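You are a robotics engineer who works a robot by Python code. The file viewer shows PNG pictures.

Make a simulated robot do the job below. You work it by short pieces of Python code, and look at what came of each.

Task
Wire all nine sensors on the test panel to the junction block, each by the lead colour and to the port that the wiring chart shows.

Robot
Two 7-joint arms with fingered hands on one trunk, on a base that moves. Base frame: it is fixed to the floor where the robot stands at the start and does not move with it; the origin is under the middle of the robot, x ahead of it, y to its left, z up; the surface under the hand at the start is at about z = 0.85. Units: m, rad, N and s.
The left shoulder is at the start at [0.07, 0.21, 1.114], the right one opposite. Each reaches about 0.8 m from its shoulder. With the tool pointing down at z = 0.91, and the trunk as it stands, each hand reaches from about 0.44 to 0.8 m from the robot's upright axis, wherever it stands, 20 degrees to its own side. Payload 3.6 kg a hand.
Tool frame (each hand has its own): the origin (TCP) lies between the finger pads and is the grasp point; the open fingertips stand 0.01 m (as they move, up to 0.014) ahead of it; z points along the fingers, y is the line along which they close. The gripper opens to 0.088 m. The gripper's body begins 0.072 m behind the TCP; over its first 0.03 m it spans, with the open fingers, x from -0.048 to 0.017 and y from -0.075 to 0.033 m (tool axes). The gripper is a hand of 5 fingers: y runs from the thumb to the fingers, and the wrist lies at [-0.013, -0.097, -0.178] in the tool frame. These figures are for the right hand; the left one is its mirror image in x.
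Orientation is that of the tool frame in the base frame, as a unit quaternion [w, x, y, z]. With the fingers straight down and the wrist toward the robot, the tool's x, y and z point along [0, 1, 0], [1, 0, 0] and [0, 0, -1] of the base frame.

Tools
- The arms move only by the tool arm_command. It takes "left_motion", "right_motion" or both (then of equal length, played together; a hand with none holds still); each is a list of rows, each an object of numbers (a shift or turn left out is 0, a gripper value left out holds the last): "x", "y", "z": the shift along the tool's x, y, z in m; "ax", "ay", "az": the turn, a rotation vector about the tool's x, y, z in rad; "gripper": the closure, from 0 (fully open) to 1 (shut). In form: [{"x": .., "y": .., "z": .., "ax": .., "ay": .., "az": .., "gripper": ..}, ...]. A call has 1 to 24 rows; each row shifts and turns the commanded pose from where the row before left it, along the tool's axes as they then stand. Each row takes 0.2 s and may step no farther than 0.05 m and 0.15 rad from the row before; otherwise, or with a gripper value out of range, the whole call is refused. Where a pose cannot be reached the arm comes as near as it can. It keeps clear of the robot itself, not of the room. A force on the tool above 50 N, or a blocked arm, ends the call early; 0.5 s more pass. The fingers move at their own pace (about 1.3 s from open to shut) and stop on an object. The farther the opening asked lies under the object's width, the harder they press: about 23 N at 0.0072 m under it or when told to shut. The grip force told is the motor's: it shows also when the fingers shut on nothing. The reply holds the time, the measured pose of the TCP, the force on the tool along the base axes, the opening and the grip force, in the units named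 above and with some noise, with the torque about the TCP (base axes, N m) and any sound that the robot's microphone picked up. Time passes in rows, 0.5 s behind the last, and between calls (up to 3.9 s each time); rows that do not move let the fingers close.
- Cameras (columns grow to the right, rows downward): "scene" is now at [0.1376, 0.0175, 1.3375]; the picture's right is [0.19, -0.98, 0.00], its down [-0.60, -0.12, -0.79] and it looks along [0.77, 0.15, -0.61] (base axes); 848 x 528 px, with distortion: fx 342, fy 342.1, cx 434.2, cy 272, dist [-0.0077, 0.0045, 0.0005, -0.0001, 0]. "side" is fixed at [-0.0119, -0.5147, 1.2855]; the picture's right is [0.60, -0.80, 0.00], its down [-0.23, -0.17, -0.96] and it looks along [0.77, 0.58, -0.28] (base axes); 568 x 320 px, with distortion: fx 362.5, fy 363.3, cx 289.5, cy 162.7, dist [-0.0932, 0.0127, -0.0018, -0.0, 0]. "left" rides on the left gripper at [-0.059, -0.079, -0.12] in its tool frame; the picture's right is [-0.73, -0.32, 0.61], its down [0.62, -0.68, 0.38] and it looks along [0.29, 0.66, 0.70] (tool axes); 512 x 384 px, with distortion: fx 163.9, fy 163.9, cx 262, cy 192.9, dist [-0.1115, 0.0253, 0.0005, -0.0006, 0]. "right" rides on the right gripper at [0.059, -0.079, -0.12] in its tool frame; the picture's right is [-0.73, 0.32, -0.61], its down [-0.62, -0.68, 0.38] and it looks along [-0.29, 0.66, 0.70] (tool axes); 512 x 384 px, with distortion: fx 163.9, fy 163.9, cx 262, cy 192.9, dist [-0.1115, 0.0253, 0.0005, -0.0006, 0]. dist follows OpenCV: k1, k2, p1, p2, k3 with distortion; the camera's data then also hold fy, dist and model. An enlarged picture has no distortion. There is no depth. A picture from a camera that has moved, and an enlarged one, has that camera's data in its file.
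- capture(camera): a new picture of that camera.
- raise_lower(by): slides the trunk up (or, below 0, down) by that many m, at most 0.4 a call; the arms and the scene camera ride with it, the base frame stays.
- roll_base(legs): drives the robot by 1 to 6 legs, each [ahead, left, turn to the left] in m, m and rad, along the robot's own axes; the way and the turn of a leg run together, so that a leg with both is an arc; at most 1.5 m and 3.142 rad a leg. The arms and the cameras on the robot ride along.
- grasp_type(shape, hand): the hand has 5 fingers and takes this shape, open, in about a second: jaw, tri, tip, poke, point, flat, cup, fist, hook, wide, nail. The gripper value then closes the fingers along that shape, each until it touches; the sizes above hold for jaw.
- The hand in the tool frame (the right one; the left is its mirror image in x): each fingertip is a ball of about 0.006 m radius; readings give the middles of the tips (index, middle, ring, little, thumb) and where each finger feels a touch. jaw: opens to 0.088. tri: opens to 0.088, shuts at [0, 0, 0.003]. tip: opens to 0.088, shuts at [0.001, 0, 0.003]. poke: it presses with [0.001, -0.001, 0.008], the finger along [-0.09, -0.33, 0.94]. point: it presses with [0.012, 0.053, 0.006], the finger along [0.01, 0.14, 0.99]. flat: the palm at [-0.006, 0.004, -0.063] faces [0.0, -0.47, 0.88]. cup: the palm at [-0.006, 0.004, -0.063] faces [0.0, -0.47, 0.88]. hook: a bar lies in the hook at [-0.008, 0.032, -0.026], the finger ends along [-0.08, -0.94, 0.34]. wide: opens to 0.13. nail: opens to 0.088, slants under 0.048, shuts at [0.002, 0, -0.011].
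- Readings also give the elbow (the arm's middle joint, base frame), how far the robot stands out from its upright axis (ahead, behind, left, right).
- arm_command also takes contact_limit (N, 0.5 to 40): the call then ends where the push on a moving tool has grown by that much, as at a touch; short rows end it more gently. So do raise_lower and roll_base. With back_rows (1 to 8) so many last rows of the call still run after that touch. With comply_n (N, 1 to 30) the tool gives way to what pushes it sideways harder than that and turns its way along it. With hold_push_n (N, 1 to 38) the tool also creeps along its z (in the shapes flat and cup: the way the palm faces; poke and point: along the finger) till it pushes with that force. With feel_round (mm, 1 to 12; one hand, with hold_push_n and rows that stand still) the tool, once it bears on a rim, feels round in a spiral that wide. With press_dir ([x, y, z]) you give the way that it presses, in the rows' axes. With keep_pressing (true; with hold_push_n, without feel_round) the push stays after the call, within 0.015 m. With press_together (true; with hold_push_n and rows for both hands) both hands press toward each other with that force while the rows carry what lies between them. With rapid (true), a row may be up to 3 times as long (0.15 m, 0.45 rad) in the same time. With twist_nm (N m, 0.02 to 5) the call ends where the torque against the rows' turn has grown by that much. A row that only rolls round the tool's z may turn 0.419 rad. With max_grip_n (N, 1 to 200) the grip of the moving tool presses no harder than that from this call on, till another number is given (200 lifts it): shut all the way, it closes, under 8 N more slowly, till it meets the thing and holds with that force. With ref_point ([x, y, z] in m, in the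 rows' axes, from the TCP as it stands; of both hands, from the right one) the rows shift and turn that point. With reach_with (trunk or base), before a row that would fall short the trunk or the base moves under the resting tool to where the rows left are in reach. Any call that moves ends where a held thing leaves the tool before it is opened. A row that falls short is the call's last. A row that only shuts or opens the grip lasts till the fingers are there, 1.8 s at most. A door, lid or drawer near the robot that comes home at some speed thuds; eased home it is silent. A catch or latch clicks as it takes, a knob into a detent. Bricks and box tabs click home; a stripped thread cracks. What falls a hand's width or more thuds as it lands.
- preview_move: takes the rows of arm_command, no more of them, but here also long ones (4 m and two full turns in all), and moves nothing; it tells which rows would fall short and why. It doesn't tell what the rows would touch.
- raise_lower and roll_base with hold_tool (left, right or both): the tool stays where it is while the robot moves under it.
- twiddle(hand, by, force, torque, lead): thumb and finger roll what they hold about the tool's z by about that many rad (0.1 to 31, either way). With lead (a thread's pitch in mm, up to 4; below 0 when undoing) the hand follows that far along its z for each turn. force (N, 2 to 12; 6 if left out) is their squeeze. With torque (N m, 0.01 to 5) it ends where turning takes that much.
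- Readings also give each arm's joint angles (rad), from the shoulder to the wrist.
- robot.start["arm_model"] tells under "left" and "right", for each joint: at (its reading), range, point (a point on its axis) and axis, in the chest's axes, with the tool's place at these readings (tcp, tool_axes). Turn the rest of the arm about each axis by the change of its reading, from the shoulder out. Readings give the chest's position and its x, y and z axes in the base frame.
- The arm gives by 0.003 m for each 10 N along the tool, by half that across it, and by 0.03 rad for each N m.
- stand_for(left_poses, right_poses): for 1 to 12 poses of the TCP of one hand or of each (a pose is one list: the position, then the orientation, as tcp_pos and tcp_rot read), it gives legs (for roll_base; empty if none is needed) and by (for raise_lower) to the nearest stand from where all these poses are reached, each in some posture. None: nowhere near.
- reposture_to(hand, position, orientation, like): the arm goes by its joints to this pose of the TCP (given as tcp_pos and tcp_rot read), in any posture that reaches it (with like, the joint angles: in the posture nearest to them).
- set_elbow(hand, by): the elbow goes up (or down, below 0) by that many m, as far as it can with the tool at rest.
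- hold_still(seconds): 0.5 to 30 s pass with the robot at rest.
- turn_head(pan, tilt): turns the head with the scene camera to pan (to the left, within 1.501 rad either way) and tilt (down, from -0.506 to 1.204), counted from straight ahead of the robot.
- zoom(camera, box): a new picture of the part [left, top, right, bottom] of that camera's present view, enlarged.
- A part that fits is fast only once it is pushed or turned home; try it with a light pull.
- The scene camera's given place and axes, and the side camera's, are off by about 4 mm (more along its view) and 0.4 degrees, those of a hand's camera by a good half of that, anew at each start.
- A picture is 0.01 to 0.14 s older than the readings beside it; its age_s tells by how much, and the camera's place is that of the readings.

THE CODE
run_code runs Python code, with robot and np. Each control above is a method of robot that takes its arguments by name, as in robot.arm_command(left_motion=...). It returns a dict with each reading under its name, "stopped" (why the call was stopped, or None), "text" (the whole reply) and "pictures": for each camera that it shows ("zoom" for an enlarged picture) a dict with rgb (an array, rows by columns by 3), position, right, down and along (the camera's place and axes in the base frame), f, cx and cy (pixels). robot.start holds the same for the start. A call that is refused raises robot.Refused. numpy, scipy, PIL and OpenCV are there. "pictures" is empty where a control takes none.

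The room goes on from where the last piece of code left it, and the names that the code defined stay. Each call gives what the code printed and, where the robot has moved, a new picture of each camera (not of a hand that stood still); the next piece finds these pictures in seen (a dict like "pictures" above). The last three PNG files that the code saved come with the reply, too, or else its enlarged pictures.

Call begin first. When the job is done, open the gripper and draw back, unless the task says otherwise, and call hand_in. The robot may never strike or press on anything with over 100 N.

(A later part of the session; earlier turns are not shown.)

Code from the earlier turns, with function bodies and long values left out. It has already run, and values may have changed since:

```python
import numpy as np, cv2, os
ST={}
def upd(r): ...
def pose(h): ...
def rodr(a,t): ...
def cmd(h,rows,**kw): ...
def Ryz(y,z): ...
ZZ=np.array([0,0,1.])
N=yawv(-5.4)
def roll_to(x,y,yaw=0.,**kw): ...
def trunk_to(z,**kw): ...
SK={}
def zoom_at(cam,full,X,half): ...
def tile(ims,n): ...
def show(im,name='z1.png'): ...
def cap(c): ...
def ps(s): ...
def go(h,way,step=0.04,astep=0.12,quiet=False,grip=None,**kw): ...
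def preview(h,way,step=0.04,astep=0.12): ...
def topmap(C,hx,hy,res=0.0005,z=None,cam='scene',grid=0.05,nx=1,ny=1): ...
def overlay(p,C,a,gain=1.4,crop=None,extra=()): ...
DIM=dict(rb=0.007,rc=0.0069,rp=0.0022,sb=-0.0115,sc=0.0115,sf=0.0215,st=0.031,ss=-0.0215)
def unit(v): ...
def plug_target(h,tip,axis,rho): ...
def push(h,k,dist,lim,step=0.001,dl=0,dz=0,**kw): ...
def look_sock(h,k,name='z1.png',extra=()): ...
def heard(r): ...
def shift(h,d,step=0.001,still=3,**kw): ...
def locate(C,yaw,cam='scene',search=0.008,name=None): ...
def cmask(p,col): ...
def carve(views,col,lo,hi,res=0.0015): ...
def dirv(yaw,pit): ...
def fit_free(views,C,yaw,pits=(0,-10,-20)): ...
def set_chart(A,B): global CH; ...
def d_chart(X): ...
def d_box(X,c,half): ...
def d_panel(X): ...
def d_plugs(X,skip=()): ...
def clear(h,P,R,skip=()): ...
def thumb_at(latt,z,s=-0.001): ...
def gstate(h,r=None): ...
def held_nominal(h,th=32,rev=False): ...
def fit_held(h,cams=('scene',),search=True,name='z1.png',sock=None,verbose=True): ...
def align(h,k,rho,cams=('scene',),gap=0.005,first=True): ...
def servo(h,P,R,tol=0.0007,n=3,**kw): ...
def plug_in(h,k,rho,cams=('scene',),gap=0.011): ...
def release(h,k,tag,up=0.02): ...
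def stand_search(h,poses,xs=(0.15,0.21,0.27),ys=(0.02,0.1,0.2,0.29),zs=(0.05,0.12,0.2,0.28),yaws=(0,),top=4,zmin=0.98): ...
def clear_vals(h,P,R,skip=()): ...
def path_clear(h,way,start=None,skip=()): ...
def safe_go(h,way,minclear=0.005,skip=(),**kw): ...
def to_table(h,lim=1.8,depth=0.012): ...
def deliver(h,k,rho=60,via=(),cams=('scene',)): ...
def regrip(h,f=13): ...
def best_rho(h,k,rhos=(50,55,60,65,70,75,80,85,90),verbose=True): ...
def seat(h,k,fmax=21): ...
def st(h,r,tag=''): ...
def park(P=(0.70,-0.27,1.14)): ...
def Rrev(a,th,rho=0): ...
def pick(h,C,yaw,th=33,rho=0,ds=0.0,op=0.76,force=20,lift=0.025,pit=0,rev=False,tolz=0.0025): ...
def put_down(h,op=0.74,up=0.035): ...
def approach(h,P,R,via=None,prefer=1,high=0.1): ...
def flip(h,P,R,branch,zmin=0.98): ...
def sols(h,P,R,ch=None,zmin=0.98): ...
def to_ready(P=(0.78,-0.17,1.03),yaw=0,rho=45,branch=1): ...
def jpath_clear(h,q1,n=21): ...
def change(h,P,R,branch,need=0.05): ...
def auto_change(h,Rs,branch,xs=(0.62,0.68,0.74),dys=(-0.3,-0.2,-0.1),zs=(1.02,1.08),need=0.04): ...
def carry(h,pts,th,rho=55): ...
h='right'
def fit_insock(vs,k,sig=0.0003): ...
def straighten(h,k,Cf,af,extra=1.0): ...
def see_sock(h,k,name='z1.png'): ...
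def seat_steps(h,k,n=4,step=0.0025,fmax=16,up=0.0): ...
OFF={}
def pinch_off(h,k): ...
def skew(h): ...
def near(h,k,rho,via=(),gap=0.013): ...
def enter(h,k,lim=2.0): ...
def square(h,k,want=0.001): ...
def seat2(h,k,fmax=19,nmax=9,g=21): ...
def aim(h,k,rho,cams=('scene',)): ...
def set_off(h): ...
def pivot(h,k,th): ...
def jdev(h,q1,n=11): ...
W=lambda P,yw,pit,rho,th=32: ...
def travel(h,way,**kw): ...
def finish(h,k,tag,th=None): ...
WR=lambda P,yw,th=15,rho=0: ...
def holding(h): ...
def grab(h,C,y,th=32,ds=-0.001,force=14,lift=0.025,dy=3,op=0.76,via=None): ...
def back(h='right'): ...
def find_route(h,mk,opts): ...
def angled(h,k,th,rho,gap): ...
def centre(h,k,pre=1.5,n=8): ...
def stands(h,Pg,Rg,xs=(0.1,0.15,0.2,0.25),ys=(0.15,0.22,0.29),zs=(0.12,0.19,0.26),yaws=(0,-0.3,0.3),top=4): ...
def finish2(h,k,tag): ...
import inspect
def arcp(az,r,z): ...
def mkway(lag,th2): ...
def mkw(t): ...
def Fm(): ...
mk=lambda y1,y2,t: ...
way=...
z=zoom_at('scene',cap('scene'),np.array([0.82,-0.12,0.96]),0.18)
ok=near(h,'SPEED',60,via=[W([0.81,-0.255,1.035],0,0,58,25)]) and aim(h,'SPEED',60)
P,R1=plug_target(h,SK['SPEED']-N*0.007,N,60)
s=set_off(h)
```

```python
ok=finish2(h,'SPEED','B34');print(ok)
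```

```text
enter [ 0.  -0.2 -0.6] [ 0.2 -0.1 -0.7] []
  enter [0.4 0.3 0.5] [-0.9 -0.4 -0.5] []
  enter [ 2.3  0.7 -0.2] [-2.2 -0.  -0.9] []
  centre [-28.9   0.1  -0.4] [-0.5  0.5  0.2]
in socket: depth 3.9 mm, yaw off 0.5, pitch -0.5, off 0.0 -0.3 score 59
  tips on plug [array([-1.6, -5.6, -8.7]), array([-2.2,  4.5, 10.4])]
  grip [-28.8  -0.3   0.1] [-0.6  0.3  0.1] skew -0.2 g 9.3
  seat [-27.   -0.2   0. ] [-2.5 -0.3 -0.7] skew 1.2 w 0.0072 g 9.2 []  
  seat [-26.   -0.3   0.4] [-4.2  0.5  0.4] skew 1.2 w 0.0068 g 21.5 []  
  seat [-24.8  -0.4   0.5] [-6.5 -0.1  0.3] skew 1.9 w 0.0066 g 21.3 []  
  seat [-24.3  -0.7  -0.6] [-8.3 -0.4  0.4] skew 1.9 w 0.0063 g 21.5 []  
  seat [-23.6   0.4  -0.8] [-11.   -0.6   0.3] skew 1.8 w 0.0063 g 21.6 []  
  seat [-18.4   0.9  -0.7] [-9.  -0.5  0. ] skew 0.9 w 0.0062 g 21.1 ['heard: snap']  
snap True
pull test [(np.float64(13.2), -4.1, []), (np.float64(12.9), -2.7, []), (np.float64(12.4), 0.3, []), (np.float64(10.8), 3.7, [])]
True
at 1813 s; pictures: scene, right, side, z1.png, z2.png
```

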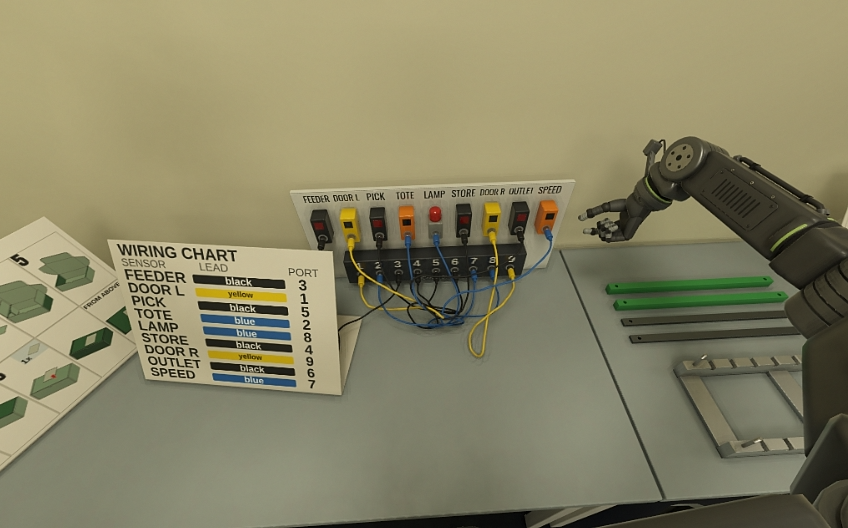

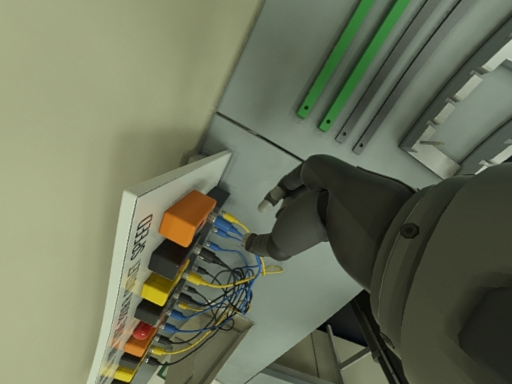

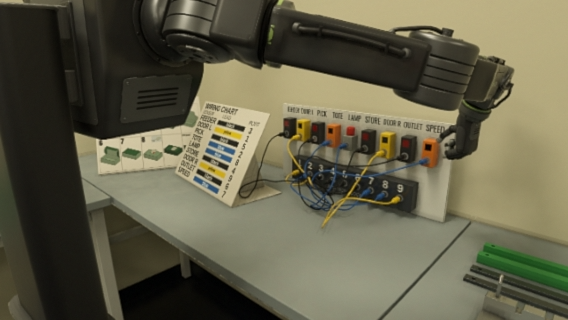

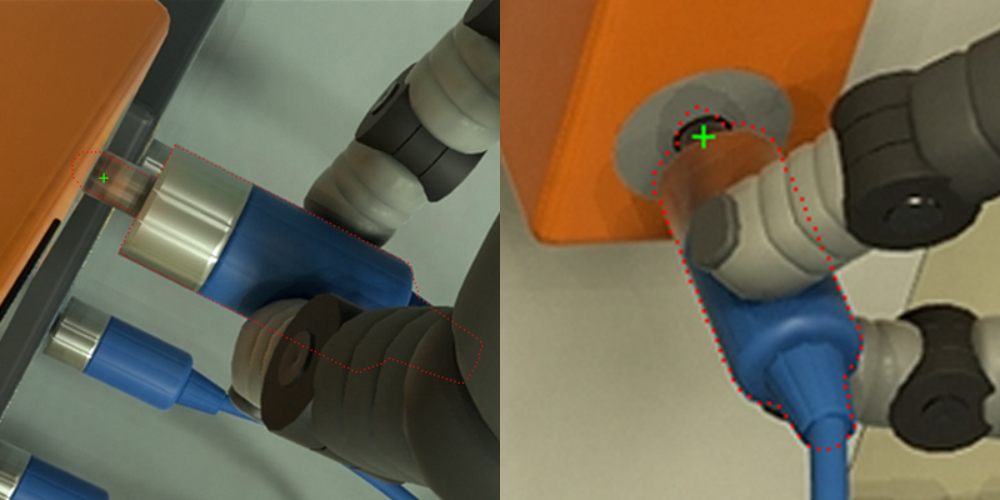

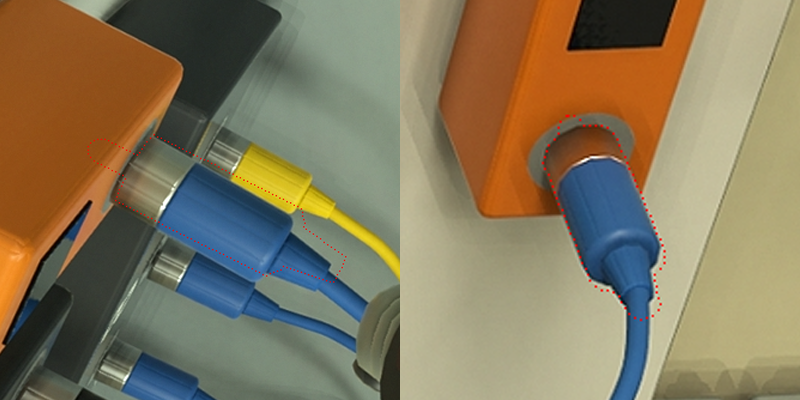

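```python
p,R=pose(h)
r=safe_go(h,[(np.array([0.78,-0.33,1.10]),R),W([0.70,-0.28,1.12],30,0,25,15)],quiet=True);print(r and r['ok'])
upd(robot.hold_still(seconds=1.0))
f=cap('scene')
ks=['FEEDER','DOORL','PICK','TOTE','LAMP','STORE','DOORR','OUTLET','SPEED']+[str(i) for i in range(1,10)]
ims=[]
for k in ks:
    im=overlay(zoom_at('scene',f,SK[k]-N*0.02,0.03),SK[k]-N*DIM['sf'],N,crop=0.035)
    im=cv2.resize(np.clip(im*1.4,0,255).astype(np.uint8),(260,260));cv2.putText(im,k,(4,18),0,0.6,(0,255,0),2);ims.append(im)
show(tile(ims,6),'z1.png')
z=zoom_at('scene',f,np.array([0.83,0.0,0.92]),0.11);show(cv2.resize(np.clip(z['rgb']*1.7,0,255).astype(np.uint8),None,fx=1.5,fy=1.5,interpolation=cv2.INTER_CUBIC),'z2.png')
z=zoom_at('left',cap('left'),np.array([0.83,0.0,0.93]),0.13);show(cv2.resize(np.clip(z['rgb']*1.6,0,255).astype(np.uint8),None,fx=2,fy=2,interpolation=cv2.INTER_CUBIC),'z3.png')
```

```text
True
at 1816 s; pictures: scene, right, side, z1.png, z2.png, z3.png
```

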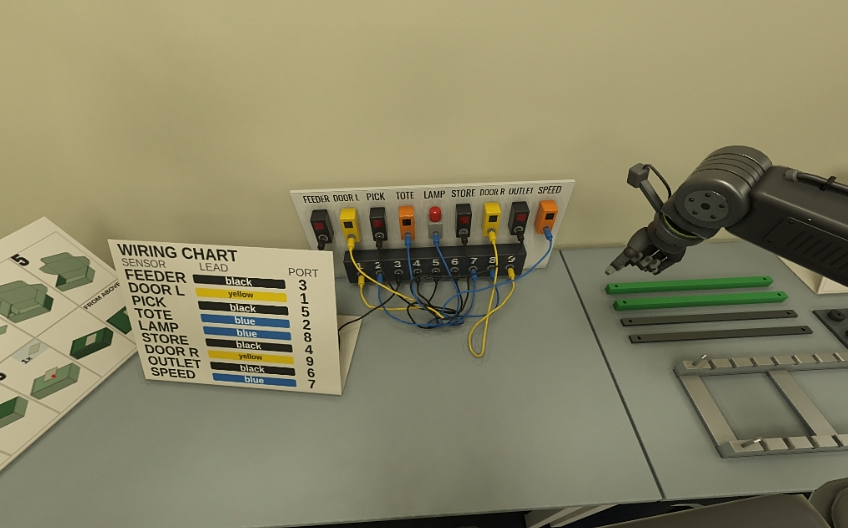

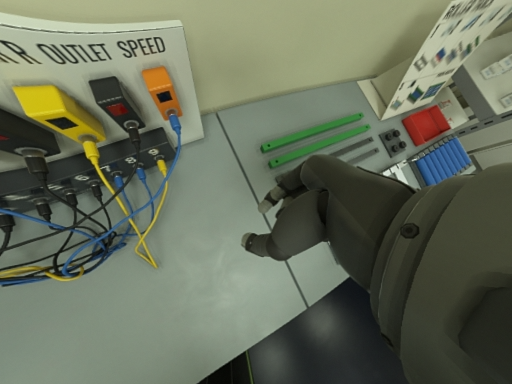

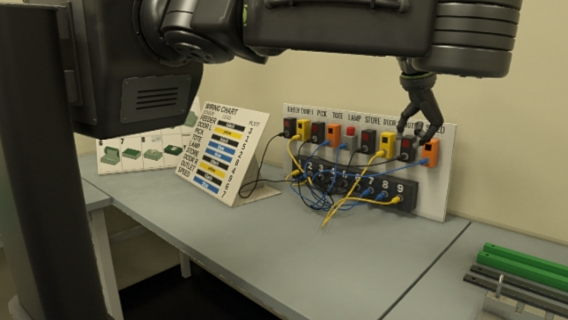

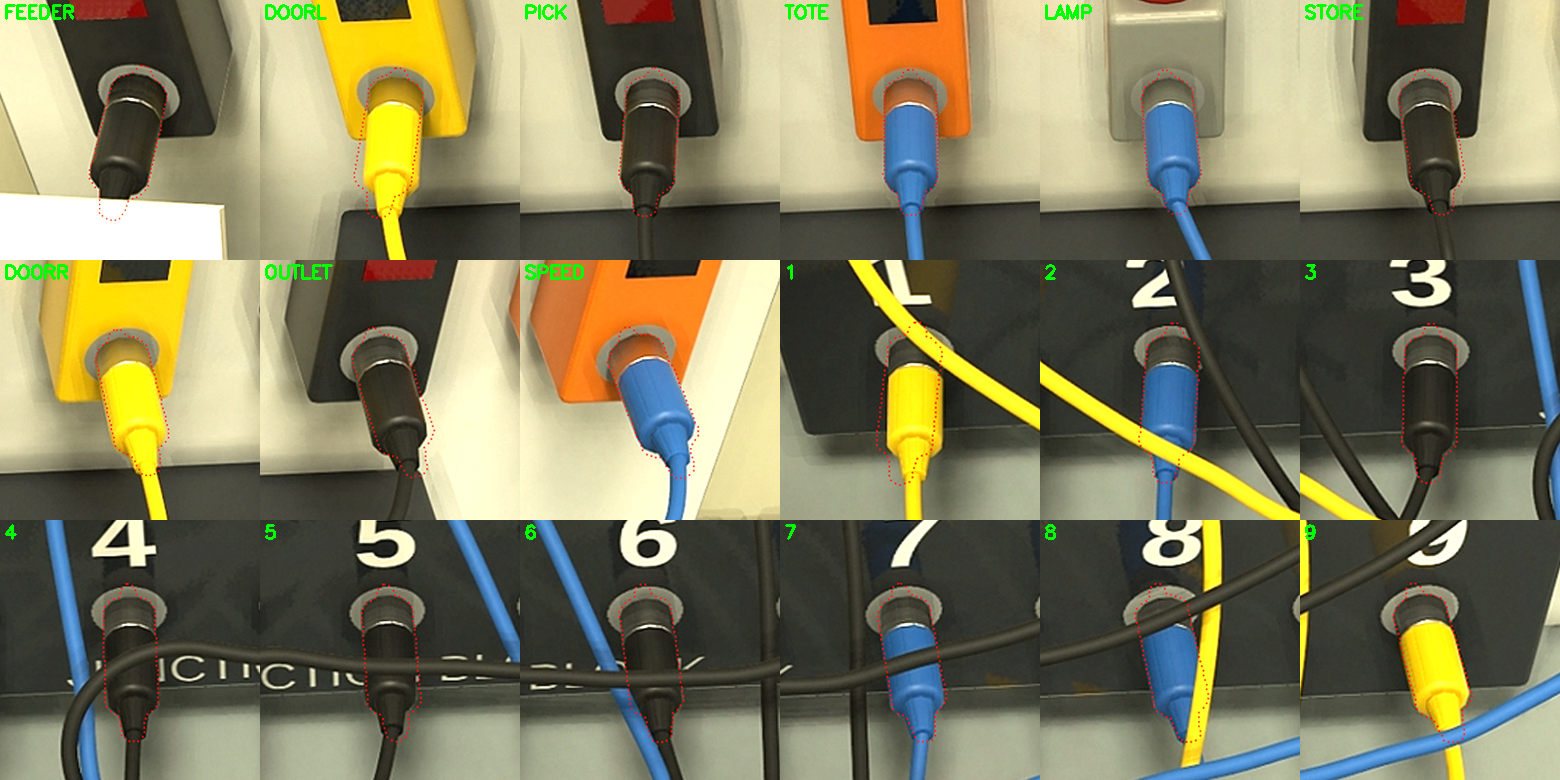

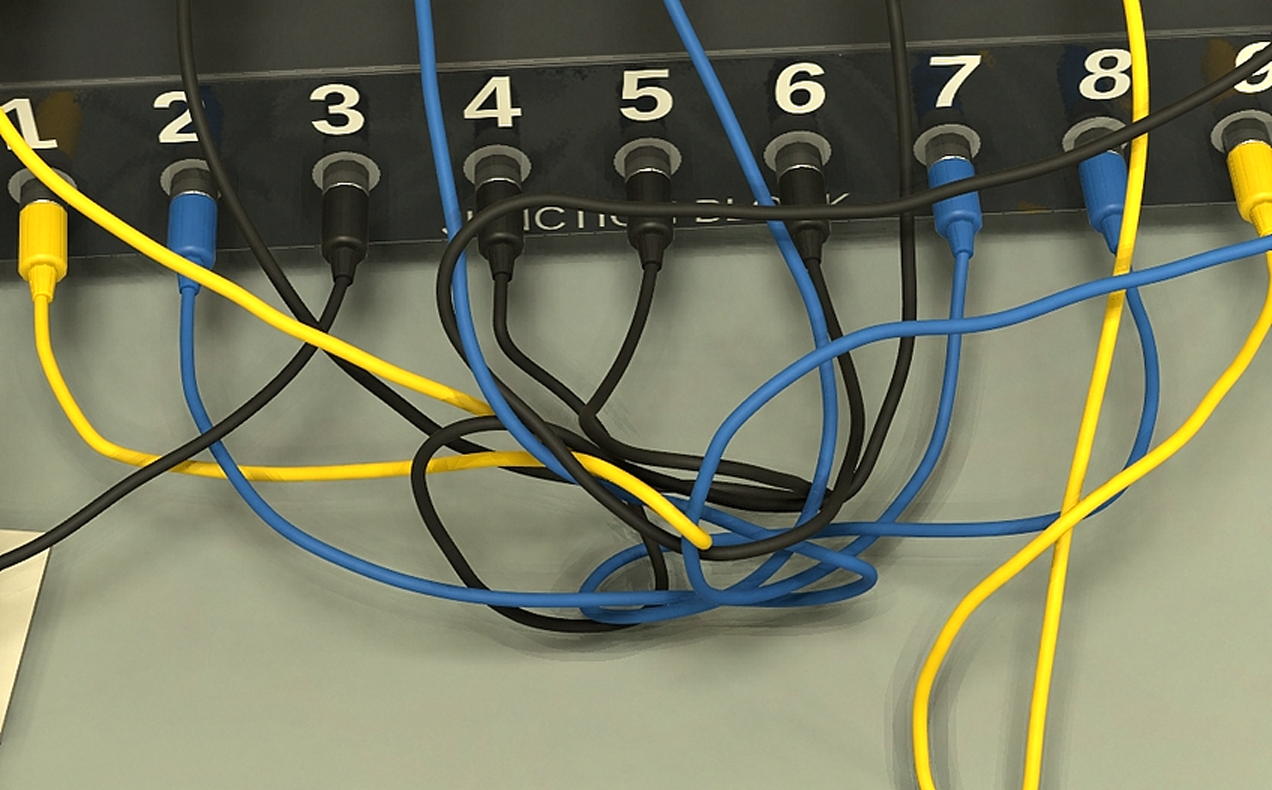

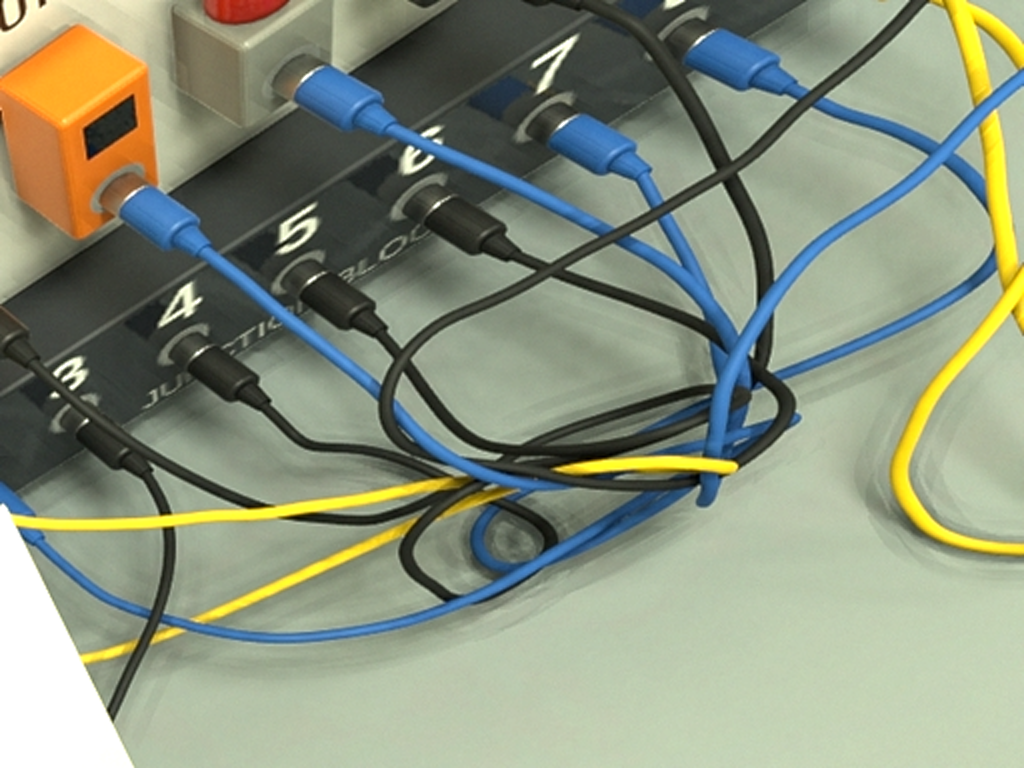

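```python
fs={c:cap(c) for c in('scene','side','left')}
ims=[]
for k in ks:
    vs=[zoom_at(c,fs[c],SK[k]-N*0.02,0.03) for c in('scene','side')]
    print(k,end=' ')
    try: Cf,af,x=fit_insock(vs,k)
    except Exception as e: print(e)
    im=overlay(vs[1],SK[k]-N*DIM['sf'],N,crop=0.035);im=cv2.resize(np.clip(im*1.4,0,255).astype(np.uint8),(260,260));cv2.putText(im,k,(4,18),0,0.6,(0,255,0),2);ims.append(im)
show(tile(ims,6),'z1.png');print(DIM)
```

```text
FEEDER in socket: depth 9.9 mm, yaw off -1.0, pitch -0.1, off 0.0 -0.3 score 79
DOORL in socket: depth 10.5 mm, yaw off 2.8, pitch 1.7, off -0.2 -0.7 score 71
PICK in socket: depth 9.2 mm, yaw off -0.6, pitch 3.1, off -0.1 -0.3 score 66
TOTE in socket: depth 9.7 mm, yaw off -0.1, pitch 2.0, off -0.0 -0.5 score 70
LAMP in socket: depth 9.1 mm, yaw off -0.5, pitch -0.5, off -0.2 -0.2 score 56
STORE in socket: depth 9.6 mm, yaw off -1.2, pitch 2.6, off 0.1 -0.1 score 70
DOORR in socket: depth 9.6 mm, yaw off -0.7, pitch 1.5, off 0.1 -0.3 score 66
OUTLET in socket: depth 9.2 mm, yaw off -2.1, pitch 1.1, off 0.2 0.1 score 72
SPEED in socket: depth 9.2 mm, yaw off -1.7, pitch -2.4, off 0.1 0.0 score 72
1 in socket: depth 9.5 mm, yaw off 4.3, pitch 0.5, off -0.3 -0.3 score 79
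2 in socket: depth 9.7 mm, yaw off -0.1, pitch 1.7, off -0.0 -0.4 score 52
3 in socket: depth 9.2 mm, yaw off -0.0, pitch -1.0, off 0.0 -0.0 score 54
4 in socket: depth 9.1 mm, yaw off 0.6, pitch 1.5, off -0.1 -0.1 score 57
5 in socket: depth 9.4 mm, yaw off -1.6, pitch -0.4, off 0.1 -0.0 score 53
6 in socket: depth 8.3 mm, yaw off -0.1, pitch 0.5, off 0.1 -0.2 score 54
7 in socket: depth 10.0 mm, yaw off -0.6, pitch 0.9, off -0.1 -0.3 score 63
8 in socket: depth 9.2 mm, yaw off 1.3, pitch -0.2, off -0.1 -0.3 score 60
9 in socket: depth 10.2 mm, yaw off -0.9, pitch -1.1, off -0.0 -0.3 score 86
{'rb': 0.007, 'rc': 0.0069, 'rp': 0.0022, 'sb': -0.0115, 'sc': 0.0115, 'sf': 0.0215, 'st': 0.031, 'ss': -0.0215}
at 1816 s; pictures: z1.png
```

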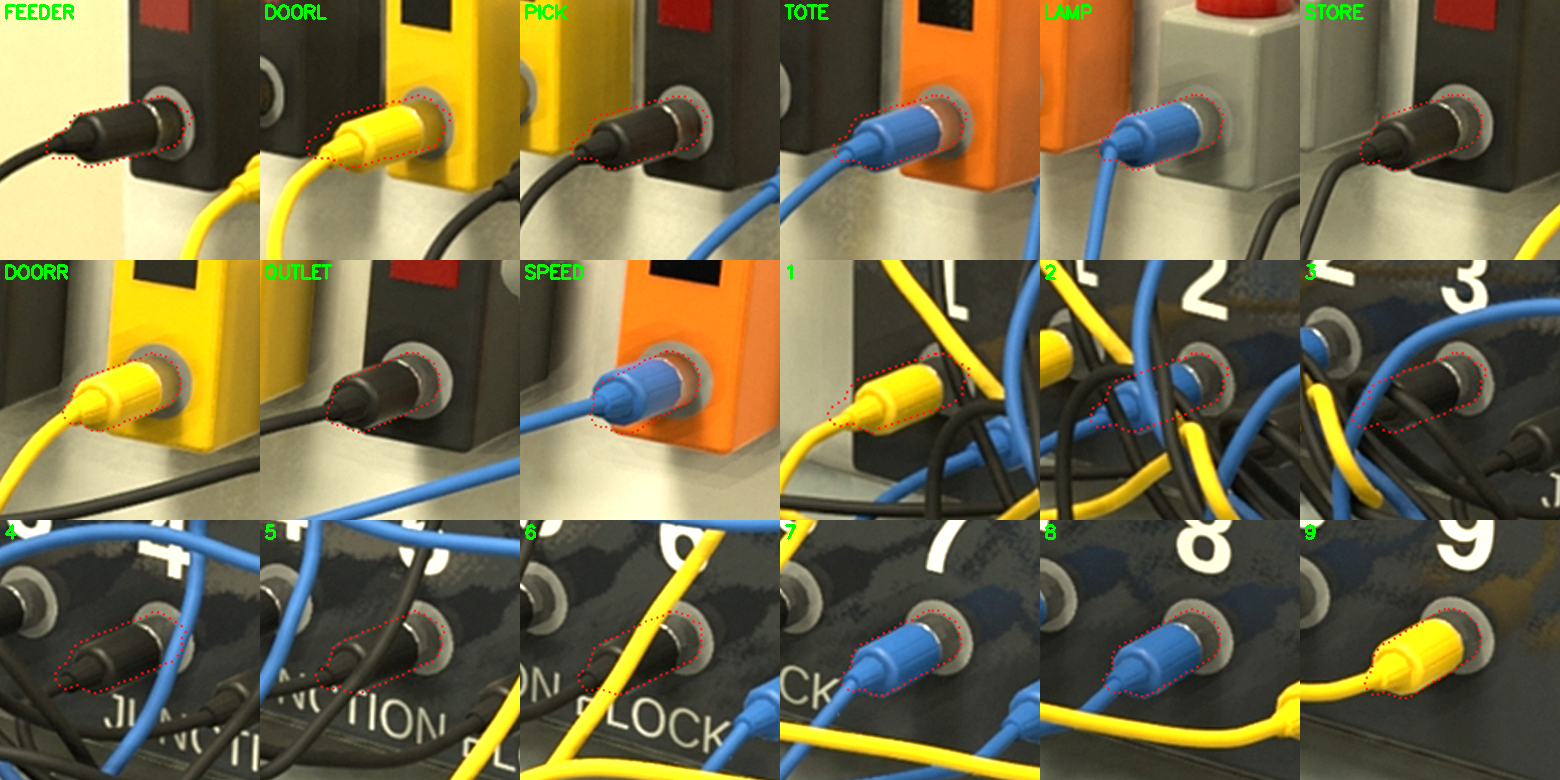

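```python
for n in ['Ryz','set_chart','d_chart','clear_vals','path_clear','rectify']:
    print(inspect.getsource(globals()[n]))
print(CH, globals().get('nb'),globals().get('dn'),globals().get('Rch'))
print({k:np.round(SK[k],3) for k in('FEEDER','DOORL','PICK','1','2','3')})
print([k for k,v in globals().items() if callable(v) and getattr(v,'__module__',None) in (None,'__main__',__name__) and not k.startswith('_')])
z=zoom_at('side',cap('side'),np.array([0.80,0.2,0.95]),0.17);show(cv2.resize(np.clip(z['rgb']*1.3,0,255).astype(np.uint8),None,fx=1.8,fy=1.8,interpolation=cv2.INTER_CUBIC),'z1.png')
show(topmap([0.78,0.30],0.17,0.38,res=0.0007,z=0.851,nx=1,ny=2),'z2.png')
```

```text
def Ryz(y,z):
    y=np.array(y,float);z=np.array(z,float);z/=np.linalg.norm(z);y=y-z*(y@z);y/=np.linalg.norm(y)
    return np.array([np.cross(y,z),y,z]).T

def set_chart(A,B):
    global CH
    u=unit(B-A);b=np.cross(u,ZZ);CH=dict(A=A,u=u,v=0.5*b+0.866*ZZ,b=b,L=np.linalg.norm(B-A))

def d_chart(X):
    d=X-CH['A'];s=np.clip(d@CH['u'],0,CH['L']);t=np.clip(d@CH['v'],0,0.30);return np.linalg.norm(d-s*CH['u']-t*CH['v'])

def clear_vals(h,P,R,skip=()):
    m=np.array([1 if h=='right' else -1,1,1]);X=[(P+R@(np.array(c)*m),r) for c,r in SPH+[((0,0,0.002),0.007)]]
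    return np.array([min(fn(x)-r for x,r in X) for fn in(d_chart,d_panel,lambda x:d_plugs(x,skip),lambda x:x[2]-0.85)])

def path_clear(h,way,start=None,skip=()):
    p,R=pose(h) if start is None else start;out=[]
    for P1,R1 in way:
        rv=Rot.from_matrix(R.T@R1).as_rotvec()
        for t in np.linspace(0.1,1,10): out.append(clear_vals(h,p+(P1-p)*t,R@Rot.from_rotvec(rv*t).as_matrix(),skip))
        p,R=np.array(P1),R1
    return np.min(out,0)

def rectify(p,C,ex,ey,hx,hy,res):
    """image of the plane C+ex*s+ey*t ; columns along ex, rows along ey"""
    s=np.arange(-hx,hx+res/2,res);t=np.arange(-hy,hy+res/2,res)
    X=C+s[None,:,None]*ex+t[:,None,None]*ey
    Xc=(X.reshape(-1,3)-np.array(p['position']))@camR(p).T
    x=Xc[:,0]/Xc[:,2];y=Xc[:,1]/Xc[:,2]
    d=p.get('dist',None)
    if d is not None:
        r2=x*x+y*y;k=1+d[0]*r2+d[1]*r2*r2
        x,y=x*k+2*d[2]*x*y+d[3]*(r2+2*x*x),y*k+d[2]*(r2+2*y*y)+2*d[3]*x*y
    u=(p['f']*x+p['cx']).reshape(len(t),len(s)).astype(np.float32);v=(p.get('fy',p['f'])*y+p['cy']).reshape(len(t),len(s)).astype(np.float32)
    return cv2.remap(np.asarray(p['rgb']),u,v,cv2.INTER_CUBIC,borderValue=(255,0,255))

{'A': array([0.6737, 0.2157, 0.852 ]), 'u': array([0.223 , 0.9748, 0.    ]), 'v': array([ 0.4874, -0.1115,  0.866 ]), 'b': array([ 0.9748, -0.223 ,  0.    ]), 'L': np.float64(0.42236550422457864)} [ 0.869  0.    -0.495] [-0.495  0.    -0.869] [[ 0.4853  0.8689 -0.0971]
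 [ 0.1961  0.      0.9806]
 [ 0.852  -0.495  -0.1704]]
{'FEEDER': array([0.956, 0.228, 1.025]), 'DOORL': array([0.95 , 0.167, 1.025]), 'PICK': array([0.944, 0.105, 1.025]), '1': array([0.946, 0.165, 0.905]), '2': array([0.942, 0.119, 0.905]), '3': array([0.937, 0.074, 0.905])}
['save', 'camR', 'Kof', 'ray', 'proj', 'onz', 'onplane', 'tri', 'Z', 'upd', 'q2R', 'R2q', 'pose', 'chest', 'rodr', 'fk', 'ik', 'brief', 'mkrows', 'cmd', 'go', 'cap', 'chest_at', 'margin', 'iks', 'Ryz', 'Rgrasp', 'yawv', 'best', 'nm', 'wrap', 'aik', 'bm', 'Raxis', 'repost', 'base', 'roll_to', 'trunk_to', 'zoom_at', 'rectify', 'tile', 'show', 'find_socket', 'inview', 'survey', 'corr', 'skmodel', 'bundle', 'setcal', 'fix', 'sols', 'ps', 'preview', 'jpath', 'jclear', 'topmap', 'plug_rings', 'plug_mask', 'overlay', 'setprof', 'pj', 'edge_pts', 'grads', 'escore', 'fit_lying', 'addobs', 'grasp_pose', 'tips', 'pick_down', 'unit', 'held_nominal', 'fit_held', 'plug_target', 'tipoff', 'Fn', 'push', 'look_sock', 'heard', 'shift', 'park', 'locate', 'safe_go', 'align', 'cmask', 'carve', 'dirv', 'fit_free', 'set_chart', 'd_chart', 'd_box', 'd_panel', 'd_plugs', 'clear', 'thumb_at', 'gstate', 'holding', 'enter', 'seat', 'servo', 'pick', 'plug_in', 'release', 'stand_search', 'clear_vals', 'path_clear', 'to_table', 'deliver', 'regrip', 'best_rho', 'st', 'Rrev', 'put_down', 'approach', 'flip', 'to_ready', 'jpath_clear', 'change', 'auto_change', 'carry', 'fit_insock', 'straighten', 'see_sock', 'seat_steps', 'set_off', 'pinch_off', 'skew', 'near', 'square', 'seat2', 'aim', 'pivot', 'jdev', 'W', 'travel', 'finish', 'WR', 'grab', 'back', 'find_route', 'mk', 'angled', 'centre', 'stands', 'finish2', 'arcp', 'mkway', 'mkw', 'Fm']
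at 1816 s; pictures: z1.png, z2.png
```

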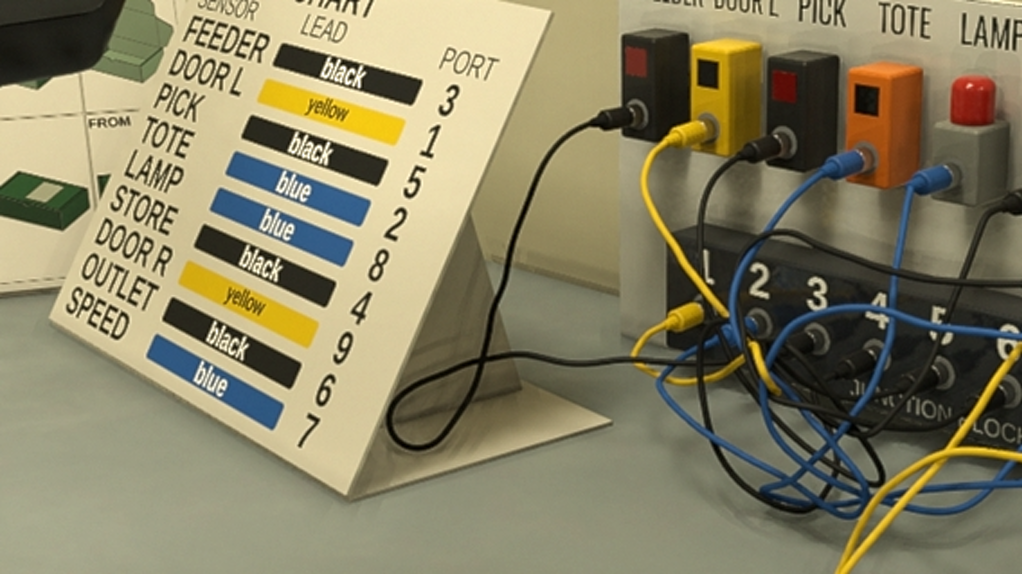

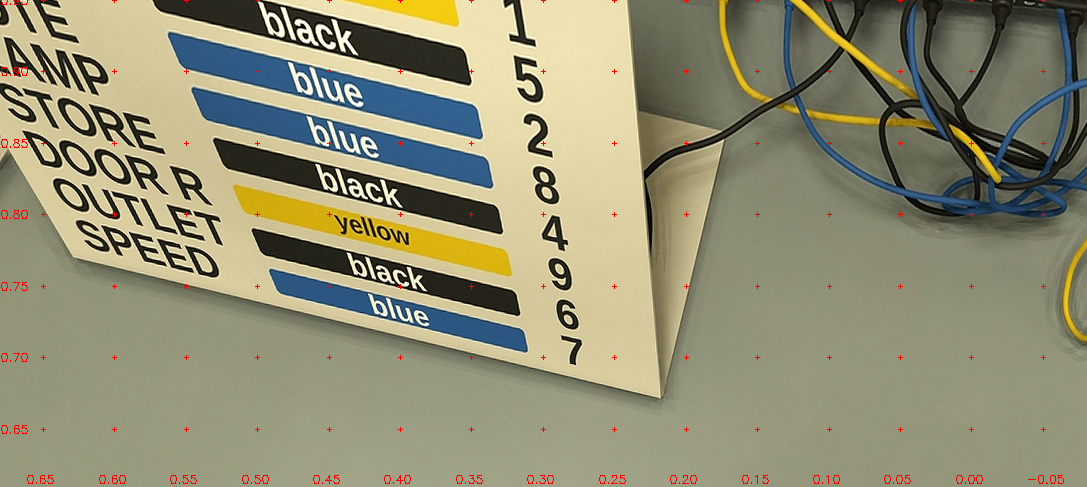

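```python
u_,v_,b_=CH['u'],CH['v'],CH['b'];nb_=0.866*b_-0.5*ZZ
uu=unit(u_+np.array([0,1.,0])*0.5);bb=np.cross(uu,ZZ);vv=0.5*bb+0.866*ZZ
Rc=Ryz(0.866*bb-0.5*ZZ,uu-0.2*vv)
Pc=CH['A']+v_*0.18+u_*0.022+nb_*0.001;print(Pc)
Pe=Pc+np.array([-0.005,-0.10,0])
for P_ in (Pc,Pe): stands(h,P_,Rc,xs=(0.15,0.2,0.25),ys=(0.08,0.15,0.22,0.29),zs=(0.12,0.17,0.22),yaws=(0,),top=3)
print(ps(sols(h,Pc,Rc)),ps(sols(h,Pe,Rc)),ST['right_joint angles'])
way=[W([0.68,-0.15,1.12],70,0,10,30),(Pc-uu*0.17+np.array([-0.04,0,0.07]),Rc),(Pc-uu*0.06,Rc)]
print(preview(h,way+[(Pc,Rc),(Pe,Rc)])[:400]);print(path_clear(h,way))
```

```text
[0.7672 0.2169 1.0074]
   - ((0.15, 0.29, 0.17, 0), '[ 0.9  0.7 -1.2  1.4  1.8 -0.4  1.1] m1.03 psi75')
   - ((0.15, 0.22, 0.12, 0), '[ 1.2  0.6 -1.5  1.5  1.4 -0.3  1.8] m1.03 psi85')
   - ((0.2, 0.22, 0.22, 0), '[ 0.9  0.6 -1.4  1.5  1.1 -0.2  1.9] m1.02 psi80')
   + ((0.15, 0.22, 0.12, 0), '[ 1.2  0.6 -1.5  1.5 -1.8  0.3 -1.4] m1.03 psi85')
   + ((0.15, 0.29, 0.12, 0), '[ 1.1  0.8 -1.3  1.5 -1.4  0.4 -1.8] m1.02 psi80')
   + ((0.2, 0.29, 0.22, 0), '[ 0.7  0.7 -1.1  1.5 -1.5  0.3 -2. ] m1.00 psi70')
   - ((0.15, 0.15, 0.17, 0), '[ 1.1  0.7 -1.5  1.4  1.7 -0.2  1.3] m1.06 psi85')
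   - ((0.2, 0.22, 0.22, 0), '[ 0.6  0.8 -1.   1.5  1.7 -0.4  1. ] m1.01 psi70')
   - ((0.15, 0.22, 0.12, 0), '[ 1.   0.8 -1.3  1.5  1.8 -0.4  1.2] m1.00 psi80')
   + ((0.15, 0.15, 0.17, 0), '[ 1.1  0.7 -1.5  1.4 -1.4  0.2 -1.8] m1.06 psi85')
   + ((0.15, 0.22, 0.12, 0), '[ 1.1  0.8 -1.4  1.5 -1.2  0.4 -2. ] m1.01 psi85')
   + ((0.15, 0.15, 0.12, 0), '[ 1.   0.7 -1.2  1.5 -1.7  0.4 -1.6] m0.99 psi75')
[ 0.7  0.3 -1.2  1.5  0.4 -0.5  2.2] m0.68 psi50 | [ 0.4  0.1 -0.8  1.5 -2.6  0.6 -1.4] m0.27 psi25 [ 0.4  0.5 -0.9  1.7  0.8 -0.5  1.7] m0.82 psi45 | [ 0.3  0.3 -0.6  1.7 -2.3  0.7 -1.7] m0.54 psi29 [1.101, 1.431, -1.121, 2.04, 1.267, -1.395, 1.794]
every row is in reach
right fingertips at the last pose, as now bent (base frame): [[0.779, 0.117, 0.998], [0.754, 0.077, 1.01], [0.744, 0.068, 1.001], [0.738, 0.062, 0.994], [0.746, 0.121, 1.017]]
[0.0292 0.1473 0.0978 0.1096]
at 1816 s; pictures: scene, side
```

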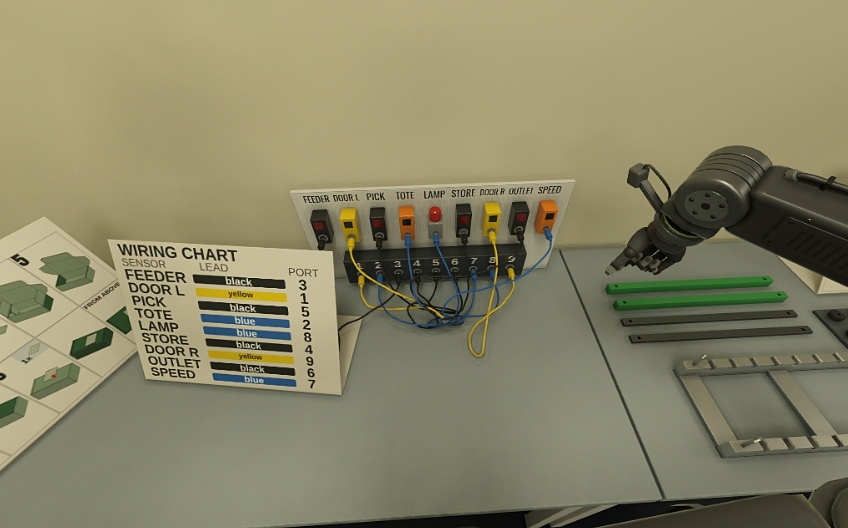

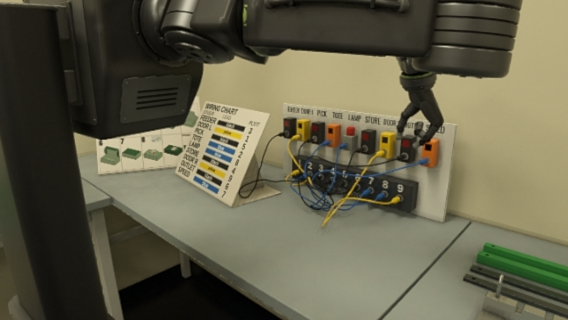

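```python
roll_to(0.15,0.25);trunk_to(1.285)
r=upd(robot.grasp_type(shape='jaw',hand='right'));print(r['stopped'])
way=[W([0.62,-0.07,1.09],70,0,10,30),(Pc-uu*0.15+np.array([-0.05,0,0.06]),Rc),(Pc-uu*0.06,Rc)]
print(preview(h,way+[(Pc,Rc),(Pe,Rc)])[:400]);print(path_clear(h,way))
r=safe_go(h,way,grip=0.55,step=0.025);print(r and r['ok'])
z=zoom_at('side',cap('side'),np.array([0.77,0.17,1.0]),0.12);show(cv2.resize(np.clip(z['rgb']*1.3,0,255).astype(np.uint8),None,fx=1.6,fy=1.6,interpolation=cv2.INTER_CUBIC),'z1.png')
```

```text
base [ 0.1517  0.2421 -0.003 ] chest [0.1559, 0.243, 1.3314] None
chest [0.154, 0.2459, 1.2857] None
None
every row is in reach
right fingertips at the last pose, as now bent (base frame): [[0.806, 0.114, 0.986], [0.798, 0.113, 0.976], [0.789, 0.11, 0.966], [0.777, 0.096, 0.959], [0.72, 0.124, 1.032]]
[0.0292 0.1473 0.0978 0.1096]
t=1825.3 stopped=None
 right pos [0.76   0.1584 1.009 ] F [-0.4, 0.0, 0.2] T [0.0, 0.02, 0.01] w 0.0395 g 0.1 q [ 0.9   0.76 -1.21  1.45  1.82 -0.36  1.12] elb [ 0.42 -0.16  1.14]
 EX: right joints allow a turn about the tool's z of: [1.396, -1.571]
  err 0.0026 m 0.002 rad
True
at 1825 s; pictures: scene, right, left, side, z1.png
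```

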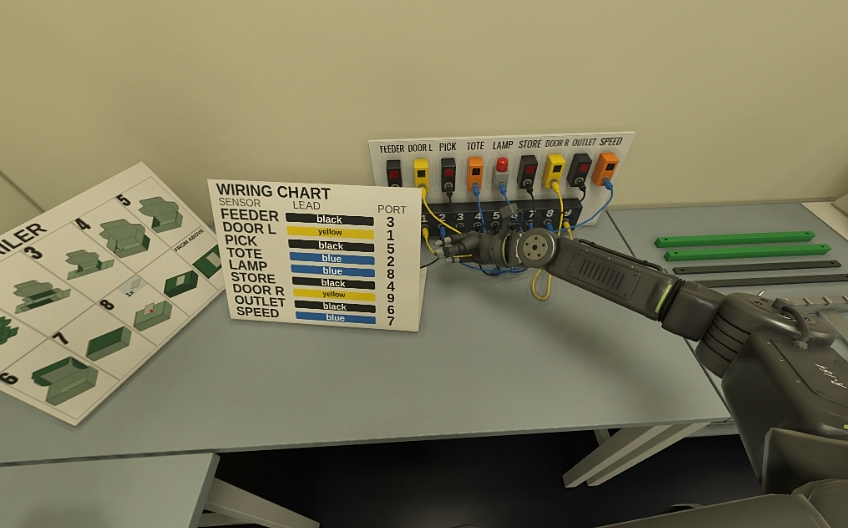

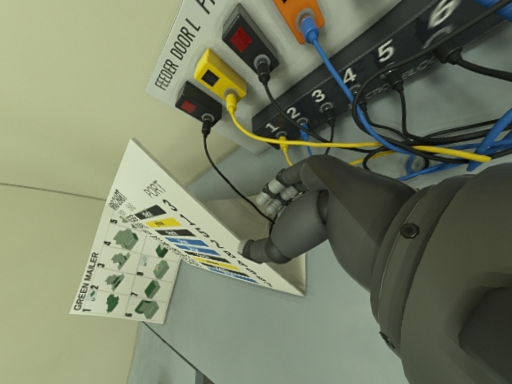

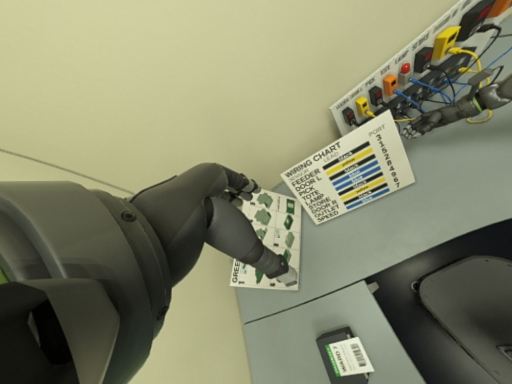

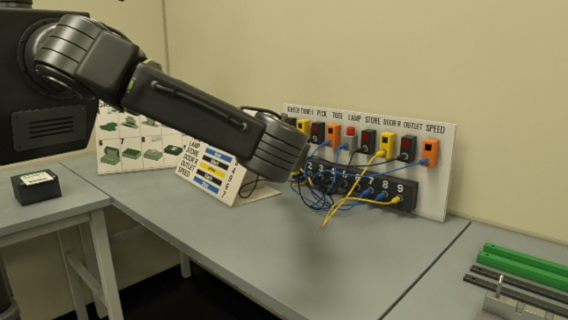

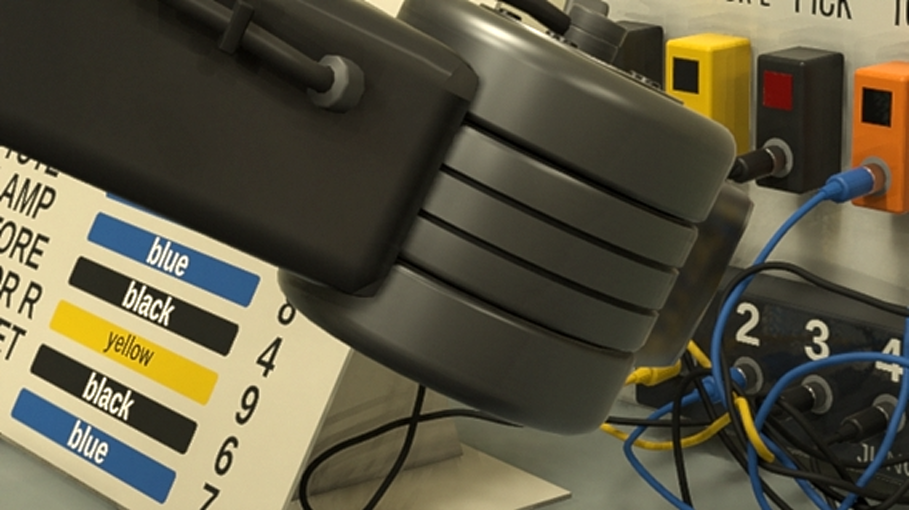

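```python
r=go(h,[(Pc,Rc)],step=0.008,contact_limit=2.5);print(r.get('right_touch'))
if not r['stopped']:
    r=servo(h,Pc,Rc,contact_limit=2.5,n=1)
    r=cmd(h,[{'gripper':1.0},{},{},{}],max_grip_n=10);gstate(h,r);print(r.get('right_touch'))
z=zoom_at('scene',cap('scene'),np.array([0.77,0.2,1.0]),0.1);show(z['rgb'],'z1.png')
```

```text
t=1828.2 stopped=None
 right pos [0.7664 0.216  1.0063] F [0.3, -0.1, -0.4] T [-0.05, 0.0, -0.02] w 0.0395 g 0.1 q [ 1.    0.64 -1.36  1.42  1.61 -0.27  1.4 ] elb [ 0.44 -0.13  1.15]
 EX: right joints allow a turn about the tool's z of: [1.396, -0.175]
  err 0.0016 m 0.002 rad
None
w 0.0000 g 10.2 F [-1.0, 0.6, 0.2] tips [[0.005, 0.0028, 0.0031], [-0.0082, 0.0035, 0.0021], [0.0004, -0.0085, 0.0034]] touch [[0.005, -0.0013, 0.003], [-0.0087, -0.0015, 0.0017], [-0.0001, -0.0041, 0.0013]]
[[0.005, -0.0013, 0.003], [-0.0087, -0.0015, 0.0017], [-0.0242, -0.0029, 0.0007], [-0.0358, -0.002, -0.0103], [-0.0001, -0.0041, 0.0013]]
at 1832 s; pictures: scene, right, side, z1.png
```

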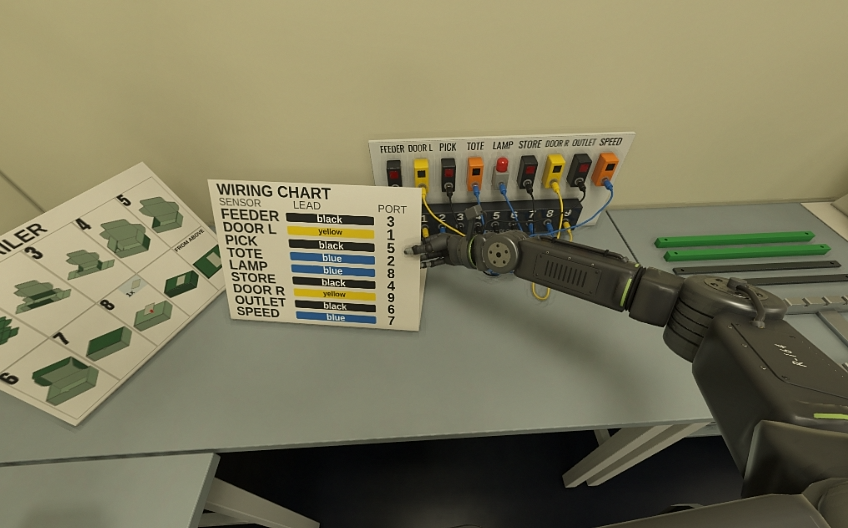

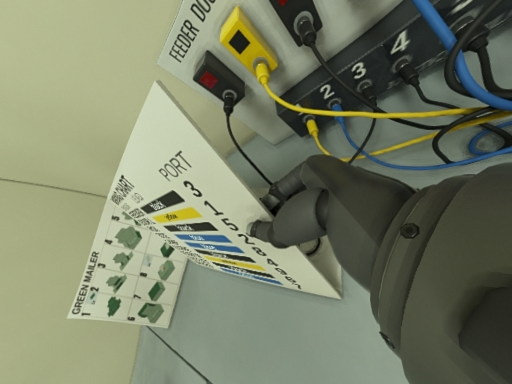

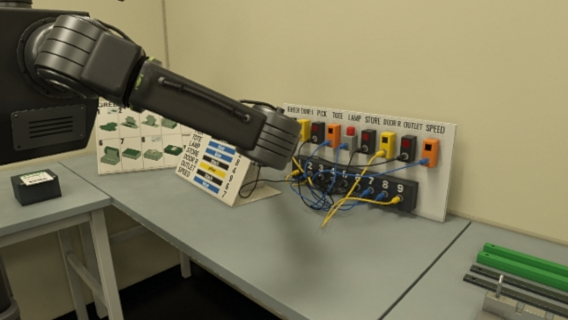

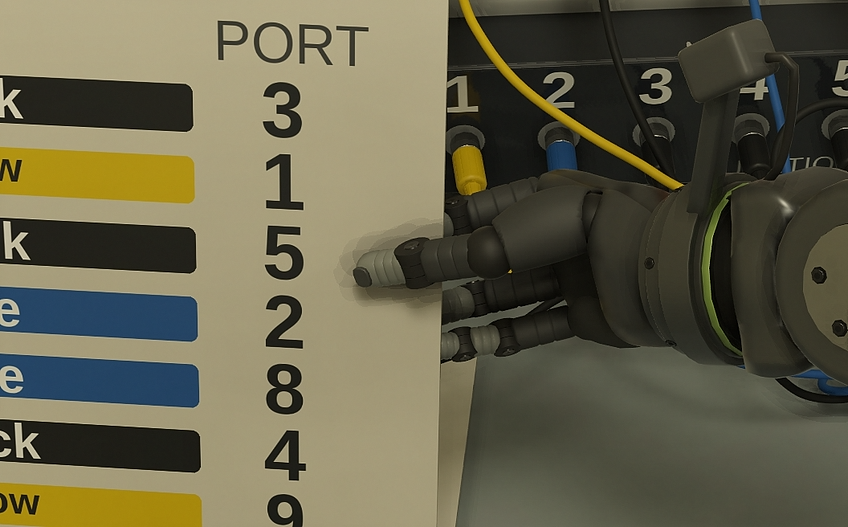

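```python
p0,R0=pose(h)
R1=rodr([0,0,1],np.radians(4))@R0
r=go(h,[(p0+np.array([0.0,-0.05,0]),R1)],step=0.005,contact_limit=5);gstate(h,r);print(heard(r))
show(topmap([0.78,0.30],0.17,0.38,res=0.0007,z=0.851,nx=1,ny=2),'z2.png')
```

```text
t=1834.1 stopped=None
 right pos [0.7671 0.1677 1.0072] F [1.0, 1.4, -1.1] T [0.0, -0.11, 0.02] w 0.0000 g 9.7 q [ 0.88  0.69 -1.13  1.35  1.91 -0.48  0.94] elb [ 0.43 -0.14  1.13]
 EX: right joints allow a turn about the tool's z of: [1.396, -1.396]
  err 0.0013 m 0.005 rad
w 0.0000 g 9.7 F [1.0, 1.4, -1.1] tips [[0.0058, 0.0034, 0.0038], [-0.0092, 0.0032, 0.003], [0.0005, -0.0075, 0.0023]] touch [[0.0066, 0.0001, 0.0045], [-0.0088, -0.0006, 0.0033], [0.0005, -0.004, 0.0013]]
[]
at 1834 s; pictures: scene, right, side, z2.png
```

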